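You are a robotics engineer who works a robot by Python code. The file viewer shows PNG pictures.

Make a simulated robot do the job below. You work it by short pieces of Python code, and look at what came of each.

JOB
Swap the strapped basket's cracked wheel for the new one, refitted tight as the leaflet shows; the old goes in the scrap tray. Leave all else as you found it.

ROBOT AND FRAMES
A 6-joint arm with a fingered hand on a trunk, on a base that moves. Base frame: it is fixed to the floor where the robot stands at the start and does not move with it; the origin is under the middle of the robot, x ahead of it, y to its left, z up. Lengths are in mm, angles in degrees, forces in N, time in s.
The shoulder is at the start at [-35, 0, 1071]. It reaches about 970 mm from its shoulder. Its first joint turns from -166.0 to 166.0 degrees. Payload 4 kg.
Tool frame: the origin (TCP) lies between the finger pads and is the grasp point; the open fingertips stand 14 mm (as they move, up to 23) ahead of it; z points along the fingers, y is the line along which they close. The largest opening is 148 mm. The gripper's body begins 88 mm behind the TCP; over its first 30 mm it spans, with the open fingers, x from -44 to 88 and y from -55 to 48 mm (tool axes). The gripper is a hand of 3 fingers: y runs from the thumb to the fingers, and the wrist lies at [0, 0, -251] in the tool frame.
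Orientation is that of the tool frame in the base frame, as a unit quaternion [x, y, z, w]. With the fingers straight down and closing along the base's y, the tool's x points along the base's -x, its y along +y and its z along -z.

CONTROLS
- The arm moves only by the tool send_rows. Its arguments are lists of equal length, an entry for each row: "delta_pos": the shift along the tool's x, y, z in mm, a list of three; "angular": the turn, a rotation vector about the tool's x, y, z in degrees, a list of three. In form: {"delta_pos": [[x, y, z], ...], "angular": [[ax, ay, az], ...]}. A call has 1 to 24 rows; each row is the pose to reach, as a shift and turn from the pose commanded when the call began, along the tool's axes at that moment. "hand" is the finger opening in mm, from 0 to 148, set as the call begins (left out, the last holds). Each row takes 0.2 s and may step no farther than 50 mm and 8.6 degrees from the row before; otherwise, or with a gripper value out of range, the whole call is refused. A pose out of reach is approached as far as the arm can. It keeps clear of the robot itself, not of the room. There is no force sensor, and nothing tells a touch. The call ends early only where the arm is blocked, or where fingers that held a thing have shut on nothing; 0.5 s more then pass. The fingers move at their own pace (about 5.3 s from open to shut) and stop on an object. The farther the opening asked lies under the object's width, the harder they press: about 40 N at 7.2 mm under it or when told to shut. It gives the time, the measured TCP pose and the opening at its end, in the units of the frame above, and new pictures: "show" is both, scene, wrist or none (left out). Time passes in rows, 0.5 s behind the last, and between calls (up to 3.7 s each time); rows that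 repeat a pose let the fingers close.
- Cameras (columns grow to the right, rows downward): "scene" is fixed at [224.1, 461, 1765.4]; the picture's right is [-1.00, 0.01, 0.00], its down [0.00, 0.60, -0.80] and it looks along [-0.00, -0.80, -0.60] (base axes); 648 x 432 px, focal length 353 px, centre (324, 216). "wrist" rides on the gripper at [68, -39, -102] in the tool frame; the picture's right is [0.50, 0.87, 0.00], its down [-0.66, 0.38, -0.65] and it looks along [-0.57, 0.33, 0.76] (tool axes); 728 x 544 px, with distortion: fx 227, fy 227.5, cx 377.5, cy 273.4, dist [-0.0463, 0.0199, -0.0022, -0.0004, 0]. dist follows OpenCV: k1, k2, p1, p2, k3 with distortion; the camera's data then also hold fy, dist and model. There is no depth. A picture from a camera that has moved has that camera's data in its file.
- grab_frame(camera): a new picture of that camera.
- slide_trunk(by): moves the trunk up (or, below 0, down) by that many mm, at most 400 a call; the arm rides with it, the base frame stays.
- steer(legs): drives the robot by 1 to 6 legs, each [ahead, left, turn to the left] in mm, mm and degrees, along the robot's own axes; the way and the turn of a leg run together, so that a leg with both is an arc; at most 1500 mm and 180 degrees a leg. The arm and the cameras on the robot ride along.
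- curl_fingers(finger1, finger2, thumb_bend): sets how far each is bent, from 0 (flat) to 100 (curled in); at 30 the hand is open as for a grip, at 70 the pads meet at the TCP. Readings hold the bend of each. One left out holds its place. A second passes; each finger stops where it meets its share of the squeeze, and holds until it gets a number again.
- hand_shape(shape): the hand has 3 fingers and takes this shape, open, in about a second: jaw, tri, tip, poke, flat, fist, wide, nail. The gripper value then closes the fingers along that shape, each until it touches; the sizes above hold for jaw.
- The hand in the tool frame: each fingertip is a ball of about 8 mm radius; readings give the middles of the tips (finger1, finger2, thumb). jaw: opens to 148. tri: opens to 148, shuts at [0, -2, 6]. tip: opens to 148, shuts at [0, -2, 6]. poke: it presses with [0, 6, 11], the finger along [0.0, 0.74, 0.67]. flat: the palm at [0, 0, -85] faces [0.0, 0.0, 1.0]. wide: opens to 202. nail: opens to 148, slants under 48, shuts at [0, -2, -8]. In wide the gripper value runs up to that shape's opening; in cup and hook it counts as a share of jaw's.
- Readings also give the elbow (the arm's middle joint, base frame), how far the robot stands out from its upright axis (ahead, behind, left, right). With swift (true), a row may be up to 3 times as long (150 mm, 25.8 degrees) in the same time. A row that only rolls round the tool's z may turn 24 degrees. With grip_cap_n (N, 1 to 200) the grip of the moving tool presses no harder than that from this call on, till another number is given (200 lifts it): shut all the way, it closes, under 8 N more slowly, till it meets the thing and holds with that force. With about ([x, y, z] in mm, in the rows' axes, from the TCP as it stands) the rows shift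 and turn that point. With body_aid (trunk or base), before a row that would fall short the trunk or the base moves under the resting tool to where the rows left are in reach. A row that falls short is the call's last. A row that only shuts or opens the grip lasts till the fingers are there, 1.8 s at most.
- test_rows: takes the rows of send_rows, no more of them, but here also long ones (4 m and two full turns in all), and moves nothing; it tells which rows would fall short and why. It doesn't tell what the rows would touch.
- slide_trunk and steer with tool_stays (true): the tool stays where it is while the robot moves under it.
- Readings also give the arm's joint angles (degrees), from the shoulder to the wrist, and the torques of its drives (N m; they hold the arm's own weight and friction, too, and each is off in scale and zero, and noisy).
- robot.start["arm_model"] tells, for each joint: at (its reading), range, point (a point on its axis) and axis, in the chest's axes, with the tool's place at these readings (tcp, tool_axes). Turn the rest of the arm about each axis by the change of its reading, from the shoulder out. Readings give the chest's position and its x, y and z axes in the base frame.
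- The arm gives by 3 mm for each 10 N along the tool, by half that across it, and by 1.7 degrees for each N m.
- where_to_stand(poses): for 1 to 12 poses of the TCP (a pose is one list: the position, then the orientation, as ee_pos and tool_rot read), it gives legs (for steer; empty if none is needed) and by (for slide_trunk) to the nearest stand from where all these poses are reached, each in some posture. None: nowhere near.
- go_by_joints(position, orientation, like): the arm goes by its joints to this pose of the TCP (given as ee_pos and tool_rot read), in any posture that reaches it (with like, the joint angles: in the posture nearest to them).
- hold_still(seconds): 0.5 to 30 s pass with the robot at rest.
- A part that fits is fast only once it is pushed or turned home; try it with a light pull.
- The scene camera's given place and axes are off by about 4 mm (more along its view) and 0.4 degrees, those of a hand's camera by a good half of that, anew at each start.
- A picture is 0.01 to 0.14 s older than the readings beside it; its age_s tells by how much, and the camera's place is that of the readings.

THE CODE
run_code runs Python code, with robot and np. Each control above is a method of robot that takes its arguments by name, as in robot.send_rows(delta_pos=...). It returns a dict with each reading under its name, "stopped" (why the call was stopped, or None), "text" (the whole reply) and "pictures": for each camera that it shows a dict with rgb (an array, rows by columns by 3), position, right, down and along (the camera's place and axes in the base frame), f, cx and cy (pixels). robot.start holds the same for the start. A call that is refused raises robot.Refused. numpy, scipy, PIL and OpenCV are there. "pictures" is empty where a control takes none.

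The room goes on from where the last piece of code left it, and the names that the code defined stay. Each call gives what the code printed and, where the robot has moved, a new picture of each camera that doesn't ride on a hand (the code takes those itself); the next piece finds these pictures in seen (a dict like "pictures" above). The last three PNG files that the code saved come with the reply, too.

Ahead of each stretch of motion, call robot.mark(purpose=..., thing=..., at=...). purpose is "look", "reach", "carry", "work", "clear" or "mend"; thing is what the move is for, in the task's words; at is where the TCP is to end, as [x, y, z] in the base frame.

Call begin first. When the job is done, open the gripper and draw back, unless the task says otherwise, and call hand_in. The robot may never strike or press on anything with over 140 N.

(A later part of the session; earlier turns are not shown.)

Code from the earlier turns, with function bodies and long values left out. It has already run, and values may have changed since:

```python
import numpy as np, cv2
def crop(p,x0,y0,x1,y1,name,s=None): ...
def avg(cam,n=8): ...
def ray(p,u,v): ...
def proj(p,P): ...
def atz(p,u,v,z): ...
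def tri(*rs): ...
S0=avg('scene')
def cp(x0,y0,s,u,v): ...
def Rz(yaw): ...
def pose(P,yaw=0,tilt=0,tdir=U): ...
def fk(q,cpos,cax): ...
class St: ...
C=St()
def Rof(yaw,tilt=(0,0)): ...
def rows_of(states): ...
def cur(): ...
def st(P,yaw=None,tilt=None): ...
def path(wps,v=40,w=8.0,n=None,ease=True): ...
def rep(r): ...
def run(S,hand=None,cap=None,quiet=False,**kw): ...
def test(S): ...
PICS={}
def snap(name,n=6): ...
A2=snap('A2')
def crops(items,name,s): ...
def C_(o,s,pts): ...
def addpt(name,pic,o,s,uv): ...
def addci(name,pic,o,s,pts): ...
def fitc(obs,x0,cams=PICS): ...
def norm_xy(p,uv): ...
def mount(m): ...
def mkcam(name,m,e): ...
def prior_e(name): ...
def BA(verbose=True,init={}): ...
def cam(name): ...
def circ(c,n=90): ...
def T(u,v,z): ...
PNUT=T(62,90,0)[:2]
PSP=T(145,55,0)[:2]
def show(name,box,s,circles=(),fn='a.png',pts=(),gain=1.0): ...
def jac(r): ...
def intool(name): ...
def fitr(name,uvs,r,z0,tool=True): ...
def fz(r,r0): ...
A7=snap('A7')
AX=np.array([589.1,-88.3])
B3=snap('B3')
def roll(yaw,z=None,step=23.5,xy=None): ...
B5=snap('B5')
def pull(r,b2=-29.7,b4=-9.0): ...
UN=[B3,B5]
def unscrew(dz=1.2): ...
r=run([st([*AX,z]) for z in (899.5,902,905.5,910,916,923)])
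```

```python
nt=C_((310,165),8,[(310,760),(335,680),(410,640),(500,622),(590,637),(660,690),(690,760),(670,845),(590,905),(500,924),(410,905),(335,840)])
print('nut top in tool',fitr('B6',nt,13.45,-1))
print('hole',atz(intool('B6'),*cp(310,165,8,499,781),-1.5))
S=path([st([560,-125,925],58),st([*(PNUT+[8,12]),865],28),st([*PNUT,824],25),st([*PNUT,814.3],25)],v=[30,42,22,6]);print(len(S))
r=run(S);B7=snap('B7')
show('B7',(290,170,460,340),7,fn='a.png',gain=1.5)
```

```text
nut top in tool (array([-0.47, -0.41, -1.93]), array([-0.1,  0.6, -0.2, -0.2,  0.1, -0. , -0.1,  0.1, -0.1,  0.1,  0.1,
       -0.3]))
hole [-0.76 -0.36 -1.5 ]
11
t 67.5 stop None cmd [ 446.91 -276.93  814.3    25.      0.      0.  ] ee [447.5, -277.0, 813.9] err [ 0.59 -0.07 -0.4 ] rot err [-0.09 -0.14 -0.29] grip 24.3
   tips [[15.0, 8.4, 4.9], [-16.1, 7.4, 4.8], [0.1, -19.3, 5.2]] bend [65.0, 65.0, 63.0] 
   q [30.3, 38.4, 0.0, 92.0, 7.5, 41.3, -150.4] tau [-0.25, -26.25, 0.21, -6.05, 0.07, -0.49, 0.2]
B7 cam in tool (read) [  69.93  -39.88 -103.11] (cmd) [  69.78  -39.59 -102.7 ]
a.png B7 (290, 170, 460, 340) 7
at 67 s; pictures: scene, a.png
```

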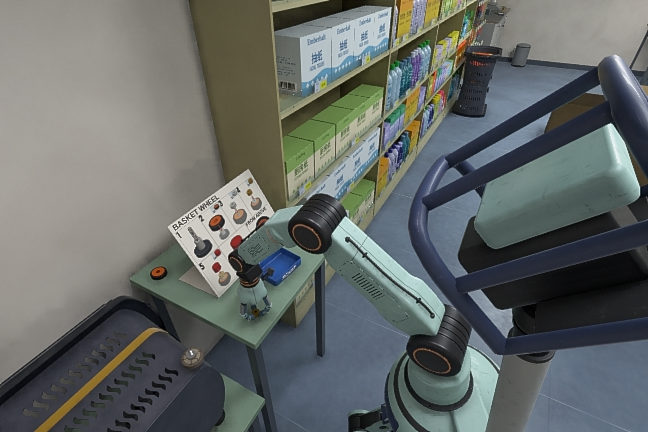

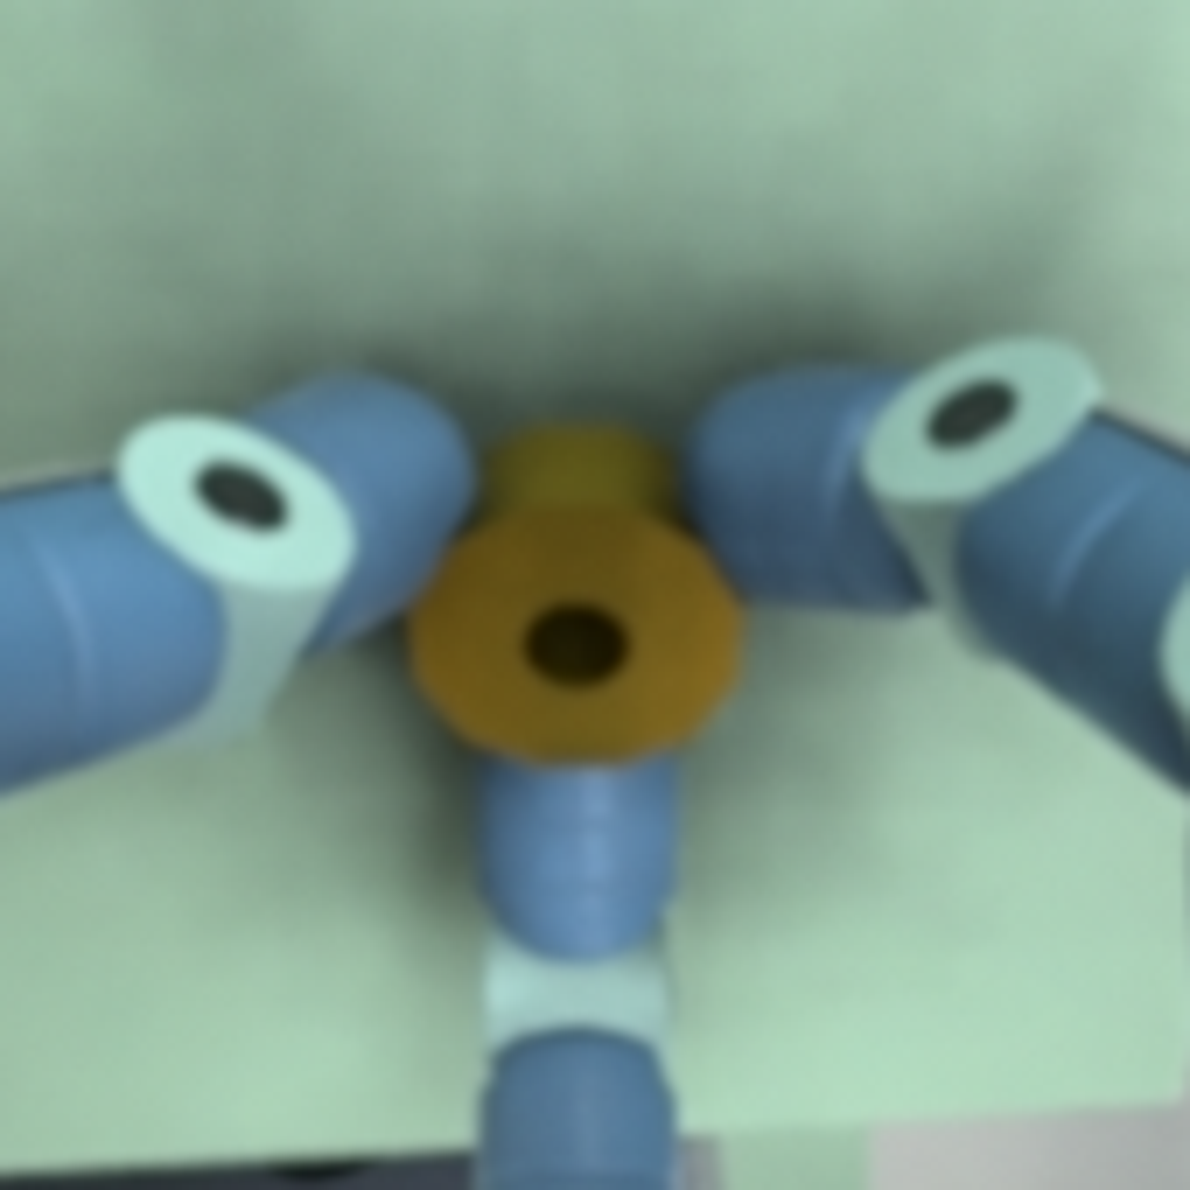

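```python
rB7=C.r
robot.mark(purpose='clear',thing='brass nut',at=[*PNUT,845])
run([st([*PNUT,z]) for z in (814.4,814.8,816,826,845)],hand=38);B8=snap('B8')
FREE=[robot.start]+[PICS[n]['r'] for n in('A1','A2','A3','A5','A6','A8','B1','B2','B6','B8')]
def gfeat(r):
    J=jac(r);return np.array([J[1,2],J[3,2],1]),np.array([J[3,2],1])
def gfit():
    C.g2=np.linalg.lstsq([gfeat(r)[0] for r in FREE],[r['joint torques'][1] for r in FREE],rcond=None)[0]
    C.g4=np.linalg.lstsq([gfeat(r)[1] for r in FREE],[r['joint torques'][3] for r in FREE],rcond=None)[0]
def Fz(r):
    a,b=gfeat(r);return round(pull(r,a@C.g2,b@C.g4),1)
gfit();print(C.g2,C.g4,[Fz(r) for r in FREE],'B7',Fz(rB7),'A7',Fz(A7['r']))
robot.mark(purpose='reach',thing='steel spacer on the axle',at=[*AX,885])
S=path([st([480,-232,905]),st([575,-108,932]),st([*AX,918]),st([*AX,893])],v=[42,42,20,12]);print(len(S))
r=run(S);D1=snap('D1');FREE.append(r)
show('B8',(290,150,460,320),7,[np.r_[PNUT,813,13.45]],fn='a.png',gain=1.3)
show('D1',(310,175,440,305),8,[np.r_[AX,880,13],np.r_[AX,871.7,13],C.cis['hub']],fn='b.png',gain=1.6)
```

```text
t 69.6 stop None cmd [ 446.91 -276.93  845.     25.      0.      0.  ] ee [446.2, -276.5, 845.4] err [-0.71  0.43  0.4 ] rot err [ 0.    0.   -0.18] grip 39.1
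   tips [[24.7, 13.5, 5.8], [-24.2, 14.6, 6.0], [0.3, -27.6, 6.4]] bend [59.0, 59.0, 59.0] 
   q [30.6, 35.2, 0.0, 91.9, 7.2, 44.6, -150.2] tau [0.93, -26.12, 0.57, -8.07, -0.11, -0.37, 0.23]
B8 cam in tool (read) [  68.2   -40.73 -102.2 ] (cmd) [  68.79  -39.83 -102.6 ]
[ 69.39 -34.49   2.73] [16.05 -3.65] [0.5, -0.1, -0.2, -0.2, -0.8, 0.8, -0.0, 0.0, -0.2, 0.6, -0.3] B7 -2.1 A7 -12.7
11
t 72.2 stop None cmd [589.1 -88.3 893.   25.    0.    0. ] ee [589.1, -86.8, 894.6] err [0.  1.5 1.6] rot err [ 0.    0.   -0.18] grip 37.9
   tips [[23.0, 14.1, 5.0], [-24.2, 14.6, 6.0], [-0.6, -26.8, 6.1]] bend [60.0, 60.0, 60.0] 
   q [8.3, 40.3, 0.0, 69.8, 1.7, 60.2, -123.8] tau [-0.33, -29.54, 0.0, -8.89, -0.04, -0.52, 0.21]
D1 cam in tool (read) [  69.51  -40.46 -101.9 ] (cmd) [  69.    -38.88 -103.5 ]
a.png B8 (290, 150, 460, 320) 7
b.png D1 (310, 175, 440, 305) 8
at 72 s; pictures: scene, a.png, b.png
```

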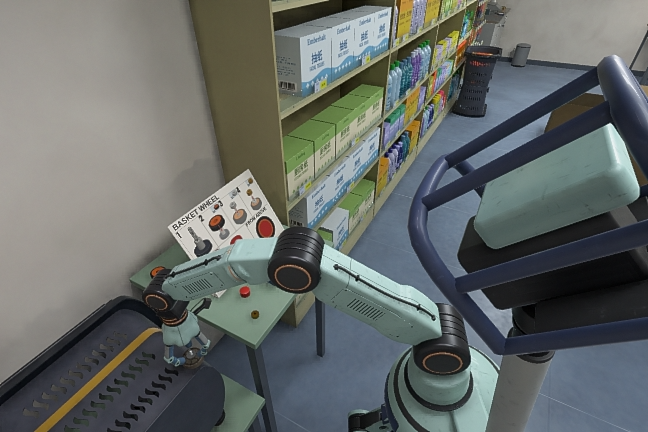

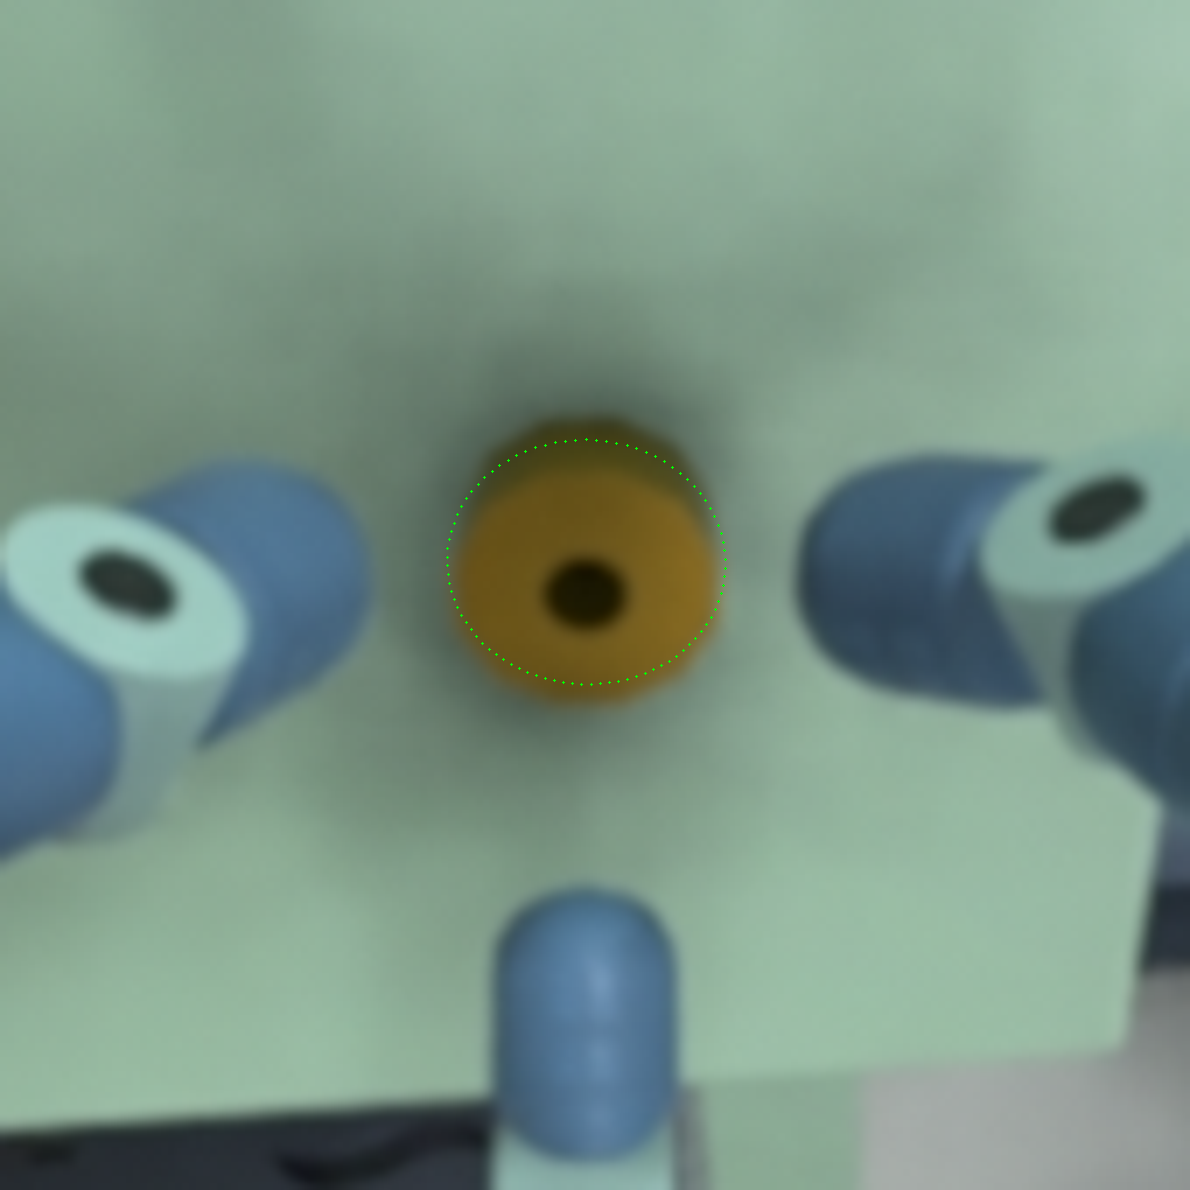

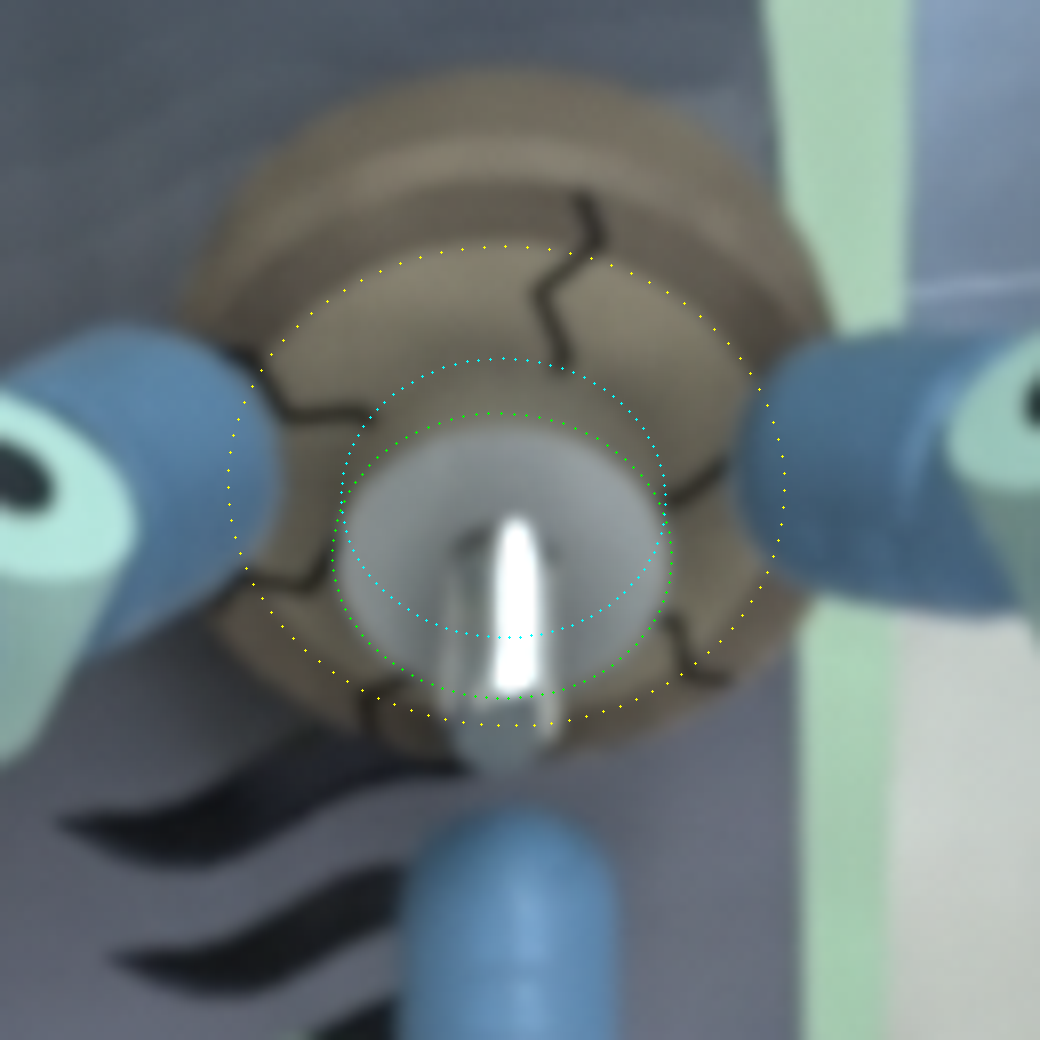

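```python
r=run([st([*AX,z]) for z in (889,886,884.6)]);print('Fz',Fz(r));D2=snap('D2')
if Fz(r)<-1.0:
    r=run([cur()],hand=18,cap=12);print('Fz',Fz(r));D3=snap('D3')
    crops([(D2,315,190,435,300),(D3,315,190,435,300)],'a.png',8)
```

```text
t 73.1 stop None cmd [589.1 -88.3 884.6  25.    0.    0. ] ee [589.0, -89.7, 885.9] err [-0.1 -1.4  1.3] rot err [ 0.02 -0.11 -0.18] grip 38.3
   tips [[23.0, 14.1, 5.0], [-23.2, 14.1, 6.1], [-0.6, -26.8, 6.1]] bend [60.0, 60.0, 60.0] 
   q [8.3, 40.9, 0.0, 70.2, 1.8, 59.1, -124.0] tau [-0.37, -27.58, 0.06, -8.37, -0.06, -0.47, 0.16]
Fz -3.4
D2 cam in tool (read) [  67.57  -38.66 -102.02] (cmd) [  68.57  -39.63 -103.2 ]
t 74.3 stop None cmd [589.1 -88.3 884.6  25.    0.    0. ] ee [589.0, -87.4, 884.7] err [-0.1  0.9  0.1] rot err [ 0.    0.   -0.18] grip 22.5
   tips [[14.8, 7.8, 4.9], [-14.7, 9.2, 5.3], [0.2, -16.8, 4.7]] bend [66.0, 65.0, 64.0] 
   q [8.3, 40.9, 0.0, 70.2, 1.7, 59.1, -123.9] tau [-0.68, -29.51, 0.36, -7.62, -0.05, -0.4, 0.19]
Fz -1.4
D3 cam in tool (read) [  69.94  -39.49 -102.3 ] (cmd) [  69.77  -38.41 -102.4 ]
at 74 s; pictures: scene, a.png
```

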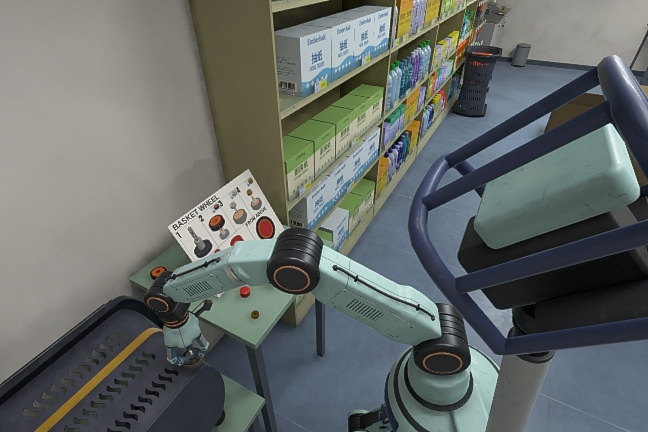

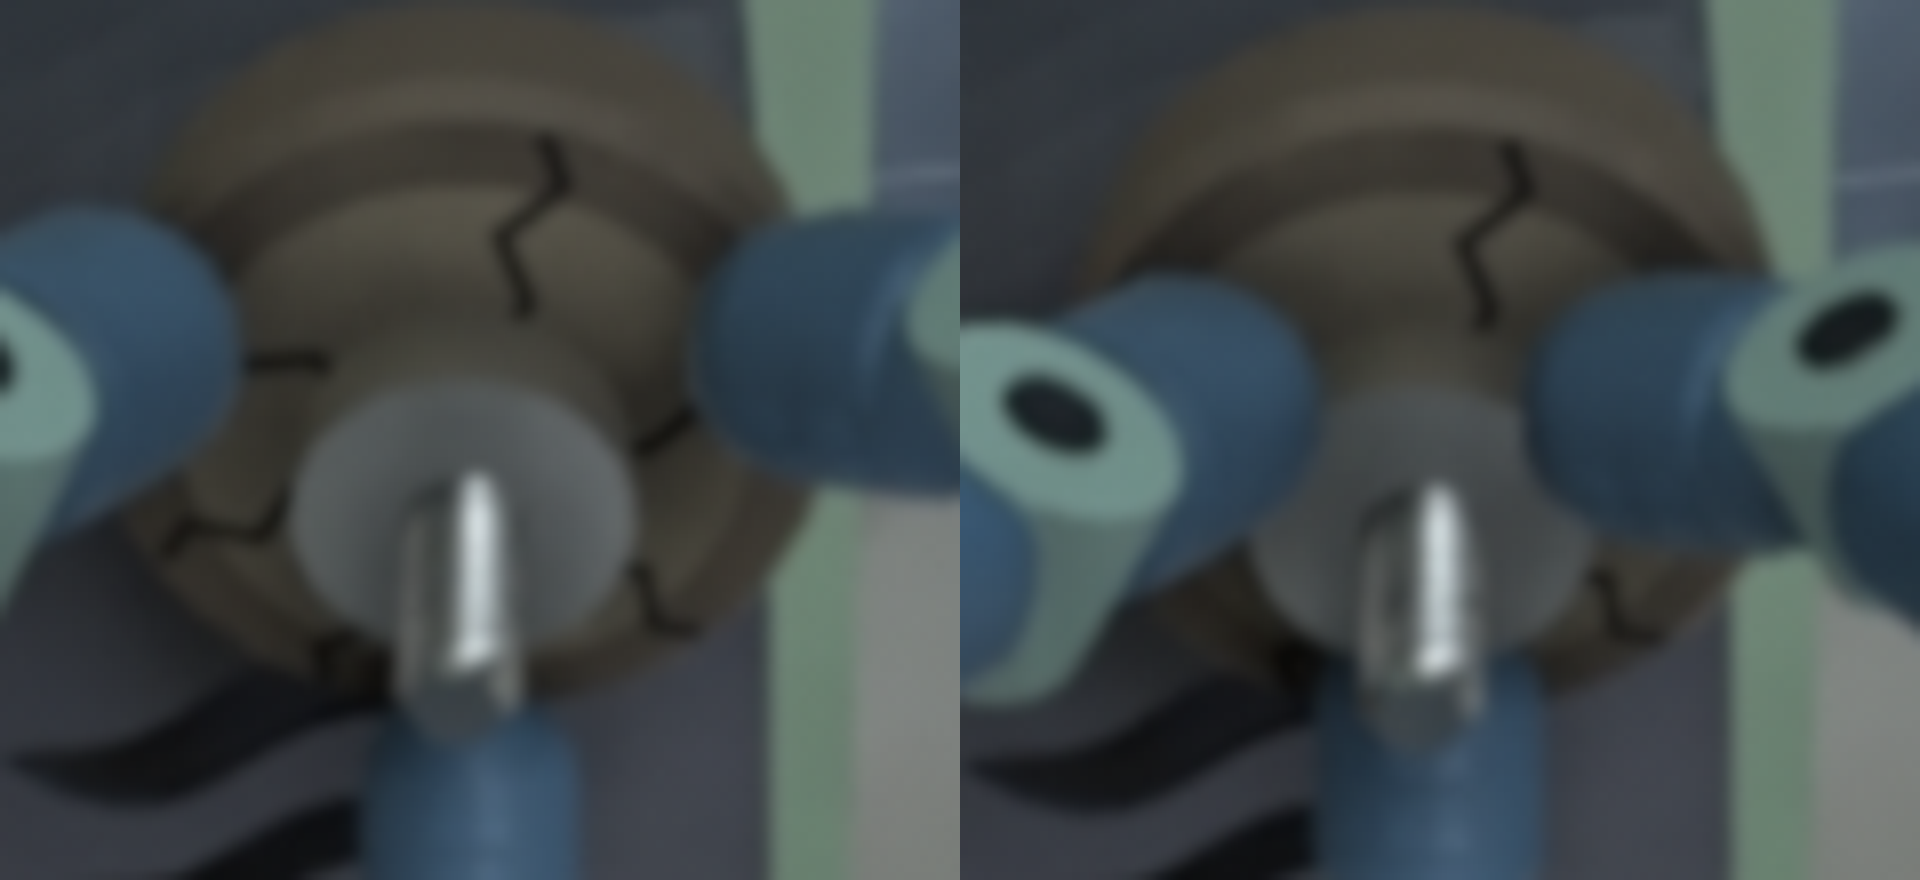

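```python
robot.mark(purpose='carry',thing='steel spacer: lay it on the table',at=[*PSP,814])
r=run([st([*AX,z]) for z in (886.5,890,895,899)]);print('Fz',Fz(r));D4=snap('D4')
crops([(D3,315,190,435,300),(D4,315,190,435,300)],'a.png',8)
```

```text
t 75.4 stop None cmd [589.1 -88.3 899.   25.    0.    0. ] ee [589.1, -88.5, 898.8] err [ 0.  -0.2 -0.2] rot err [ 0.    0.   -0.18] grip 22.4
   tips [[14.8, 7.8, 4.9], [-14.7, 9.2, 5.3], [0.2, -16.8, 4.7]] bend [66.0, 65.0, 64.0] 
   q [8.3, 39.9, 0.0, 69.7, 1.7, 60.7, -123.9] tau [0.09, -29.33, -0.14, -9.72, -0.07, -0.39, 0.19]
Fz -0.1
D4 cam in tool (read) [  69.76  -39.57 -102.2 ] (cmd) [  69.96  -39.54 -102.  ]
at 75 s; pictures: scene, a.png
```

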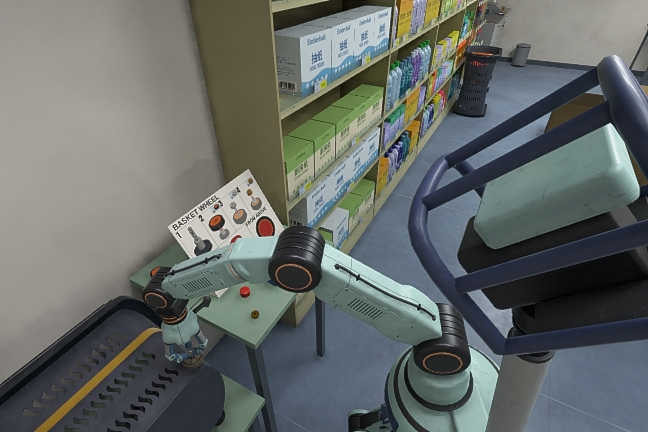

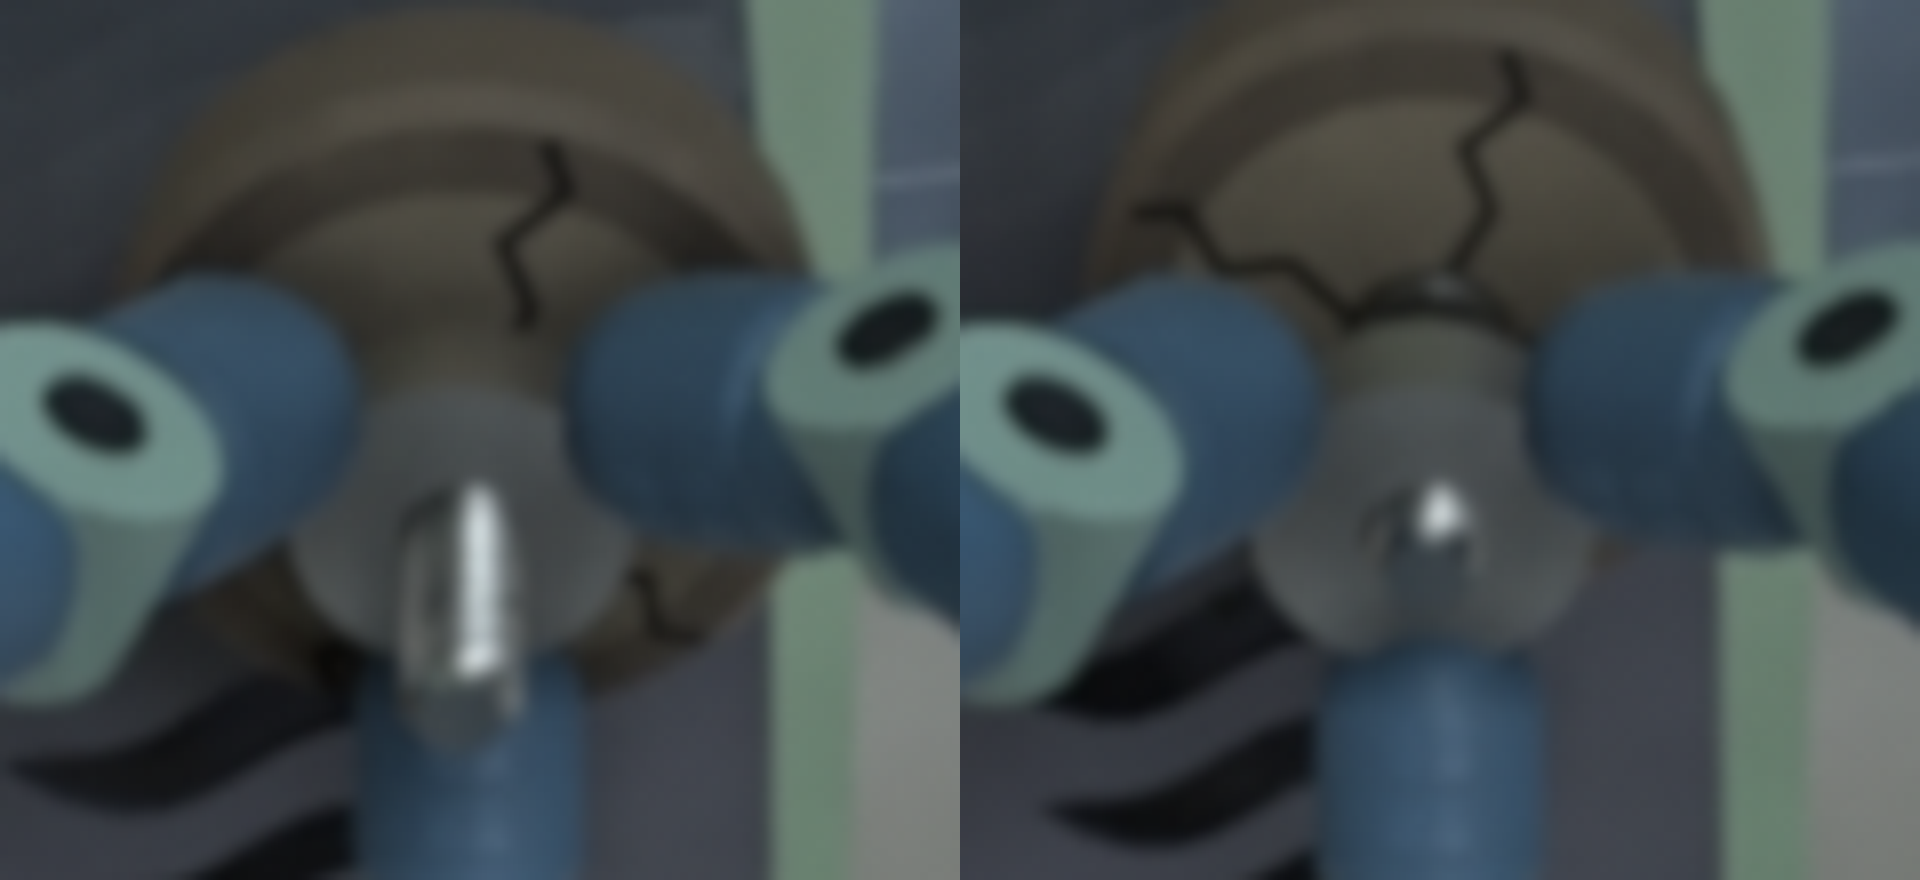

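```python
r=run([st([*AX,z]) for z in (903,909,916,923)]);D5=snap('D5');FREE.append(r)
S=path([st([580,-122,922]),st([*(PSP+[4,14]),862]),st([*PSP,824]),st([*PSP,814.2])],v=[25,36,20,5]);print(len(S))
r=run(S);print('Fz',Fz(r));D6=snap('D6')
crops([(D5,315,170,435,300),(D6,315,170,435,300)],'a.png',8)
```

```text
t 76.6 stop None cmd [589.1 -88.3 923.   25.    0.    0. ] ee [589.9, -88.3, 922.9] err [ 0.8  0.  -0.1] rot err [ 0.    0.   -0.18] grip 21.8
   tips [[14.8, 7.8, 4.9], [-15.5, 9.2, 4.9], [0.2, -16.8, 4.7]] bend [66.0, 65.0, 64.0] 
   q [8.4, 38.3, 0.0, 68.5, 1.7, 63.5, -123.9] tau [-0.37, -29.37, 0.16, -9.62, -0.16, -0.28, 0.14]
D5 cam in tool (read) [  68.78  -40.8  -102.7 ] (cmd) [  68.18  -40.92 -102.6 ]
12
t 79.1 stop None cmd [ 536.49 -286.37  814.2    25.      0.      0.  ] ee [536.2, -286.0, 813.3] err [-0.29  0.37 -0.9 ] rot err [ 0.    0.   -0.18] grip 21.8
   tips [[14.8, 7.8, 4.9], [-15.5, 9.2, 4.9], [0.2, -16.8, 4.7]] bend [66.0, 65.0, 64.0] 
   q [26.9, 49.2, 0.0, 68.1, 5.6, 54.0, -144.7] tau [1.17, -31.27, 0.21, -8.54, -0.11, -0.55, 0.13]
Fz 0.2
D6 cam in tool (read) [  67.7   -39.64 -103.7 ] (cmd) [  67.93  -38.97 -102.8 ]
at 79 s; pictures: scene, a.png
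```

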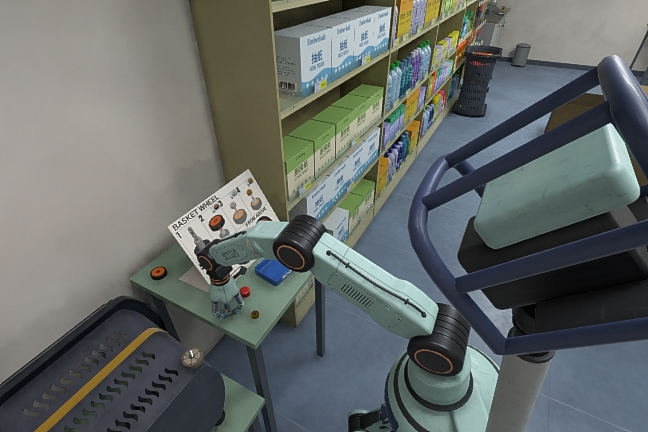

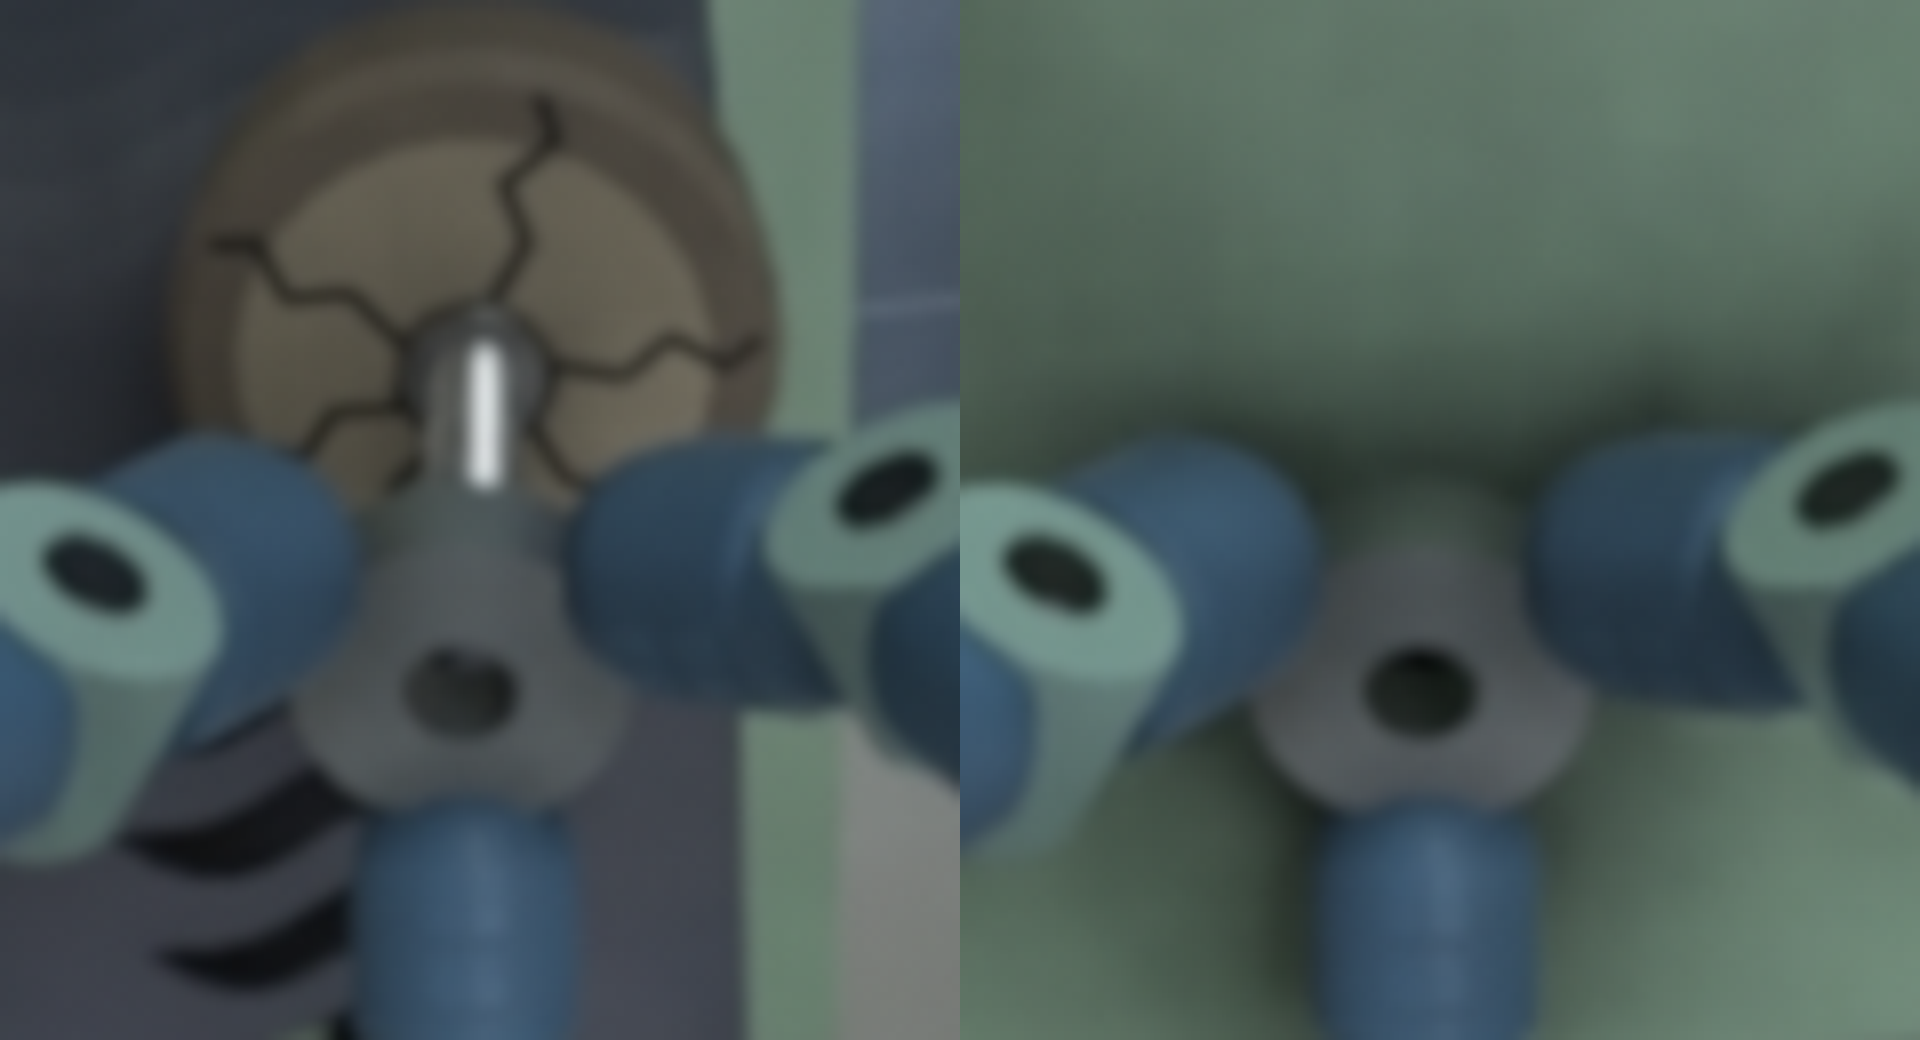

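```python
robot.mark(purpose='clear',thing='steel spacer',at=[*PSP,845])
r=run([st([*PSP,z]) for z in (814.0,814.6,817,828,845)],hand=76);D7=snap('D7');FREE.append(r)
robot.mark(purpose='reach',thing='cracked wheel',at=[*AX,868])
S=path([st([550,-232,905]),st([583,-112,932]),st([*AX,918]),st([*AX,880]),st([*AX,868.3])],v=[42,42,20,16,9]);print(len(S))
r=run(S);E1=snap('E1');print('Fz',Fz(r))
show('D7',(290,150,460,320),7,[np.r_[PSP,810,12.6]],fn='a.png',gain=1.3)
show('E1',(270,185,480,345),6,[C.cis['wheeltop'],C.cis['wheelbot'],C.cis['hub']],fn='b.png',gain=1.6)
```

```text
t 82.0 stop None cmd [ 536.49 -286.37  845.     25.      0.      0.  ] ee [537.1, -286.9, 843.5] err [ 0.61 -0.53 -1.5 ] rot err [ 0.    0.   -0.18] grip 75.9
   tips [[39.7, 24.4, 4.7], [-40.1, 22.5, 5.5], [0.6, -45.7, 6.4]] bend [49.0, 50.0, 49.0] 
   q [27.1, 46.6, 0.0, 68.1, 5.4, 56.7, -144.6] tau [1.14, -30.07, 0.24, -8.92, -0.07, -0.36, 0.23]
D7 cam in tool (read) [  67.56  -39.6  -101.8 ] (cmd) [  67.36  -40.12 -100.3 ]
12
t 84.6 stop None cmd [589.1 -88.3 868.3  25.    0.    0. ] ee [590.3, -87.4, 867.2] err [ 1.2  0.9 -1.1] rot err [ 0.    0.   -0.18] grip 75.9
   tips [[39.7, 24.4, 4.7], [-40.1, 22.5, 5.5], [0.6, -45.7, 6.4]] bend [49.0, 50.0, 49.0] 
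   q [8.3, 42.4, 0.0, 70.3, 1.7, 57.5, -124.0] tau [-0.33, -30.87, -0.32, -8.69, -0.04, -0.5, 0.16]
E1 cam in tool (read) [  68.42  -40.74 -101.9 ] (cmd) [  67.08  -40.22 -100.8 ]
Fz 0.8
a.png D7 (290, 150, 460, 320) 7
b.png E1 (270, 185, 480, 345) 6
at 85 s; pictures: scene, a.png, b.png
```

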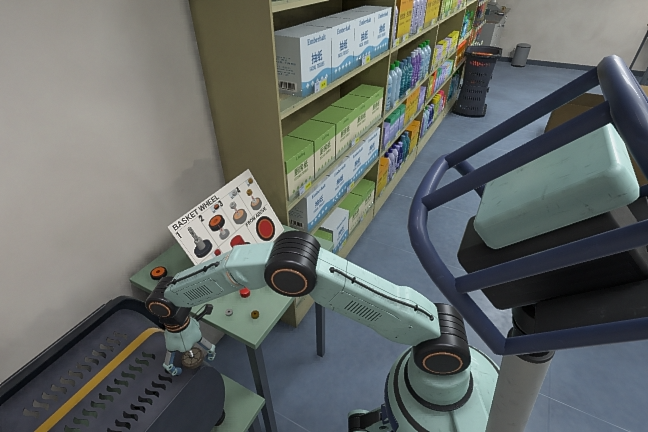

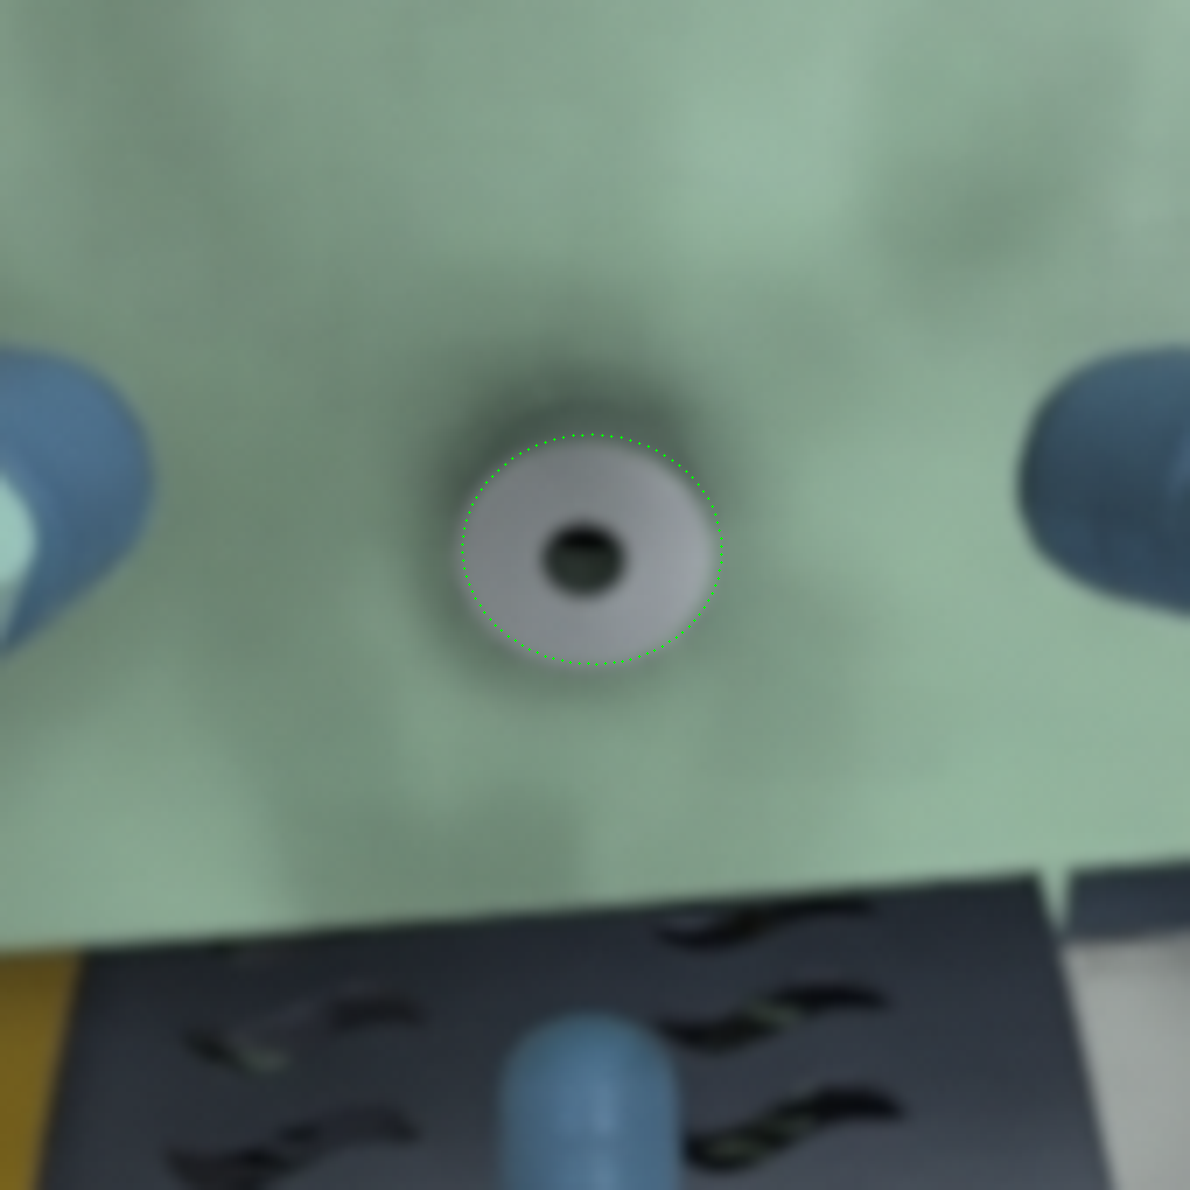

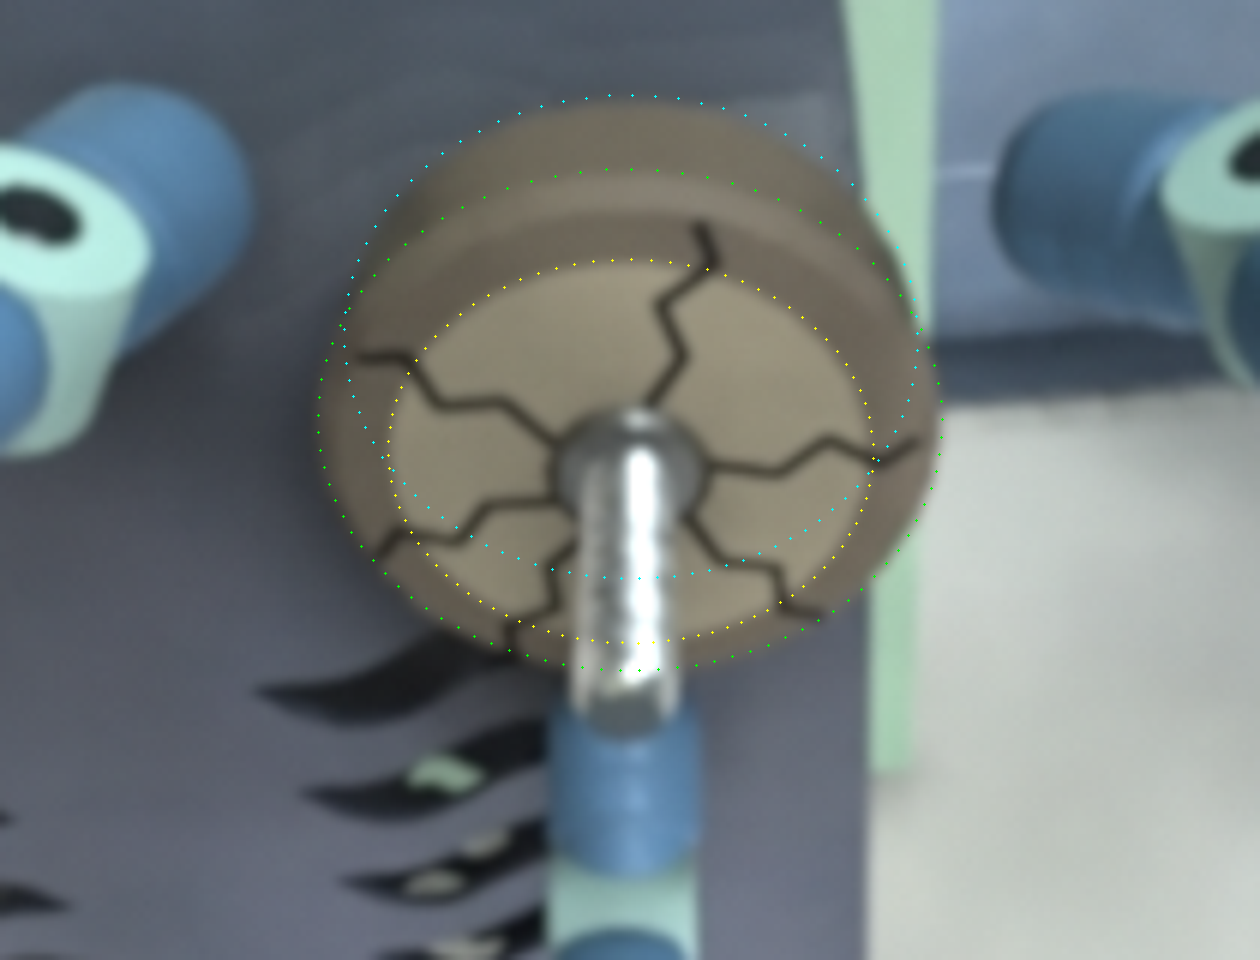

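```python
r=run([cur()],hand=48,cap=20);print('Fz',Fz(r));E2=snap('E2')
robot.mark(purpose='carry',thing='cracked wheel: into the scrap tray',at=[392,-485,825])
r=run([st([*AX,z]) for z in (870.5,875,882,891,902,915,928)]);print('Fz',Fz(r));E3=snap('E3')
show('E3',(0,0,728,544),2,fn='a.png',gain=1.3)
PICS['S3']=avg('scene',6)
crop(S0,248,240,308,292,'b.png',18);crop(A2,250,330,330,395,'c.png',14)
```

```text
t 85.7 stop None cmd [589.1 -88.3 868.3  25.    0.    0. ] ee [590.1, -87.5, 867.3] err [ 1.   0.8 -1. ] rot err [ 0.    0.   -0.18] grip 52.6
   tips [[29.9, 18.4, 5.4], [-29.2, 16.1, 6.3], [0.5, -31.6, 5.2]] bend [56.0, 56.0, 56.0] 
   q [8.3, 42.4, 0.0, 70.4, 1.7, 57.5, -124.0] tau [-0.81, -30.42, 0.13, -8.88, -0.05, -0.48, 0.13]
Fz 0.3
E2 cam in tool (read) [  68.42  -40.74 -101.9 ] (cmd) [  67.31  -40.22 -100.9 ]
t 87.6 stop None cmd [589.1 -88.3 928.   25.    0.    0. ] ee [589.4, -87.0, 929.1] err [0.3 1.3 1.1] rot err [ 0.    0.   -0.18] grip 52.6
   tips [[30.0, 16.7, 4.8], [-28.7, 17.0, 4.7], [0.5, -31.6, 5.2]] bend [56.0, 56.0, 56.0] 
   q [8.3, 37.9, 0.0, 68.4, 1.6, 64.0, -123.8] tau [-0.77, -28.98, 0.44, -9.5, -0.1, -0.38, 0.22]
Fz -0.4
E3 cam in tool (read) [  70.22  -40.35 -101.9 ] (cmd) [  69.53  -39.08 -103.  ]
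a.png E3 (0, 0, 728, 544) 2
b.png origin 248 240 scale 18
c.png origin 250 330 scale 14
at 88 s; pictures: scene, a.png, b.png, c.png
```

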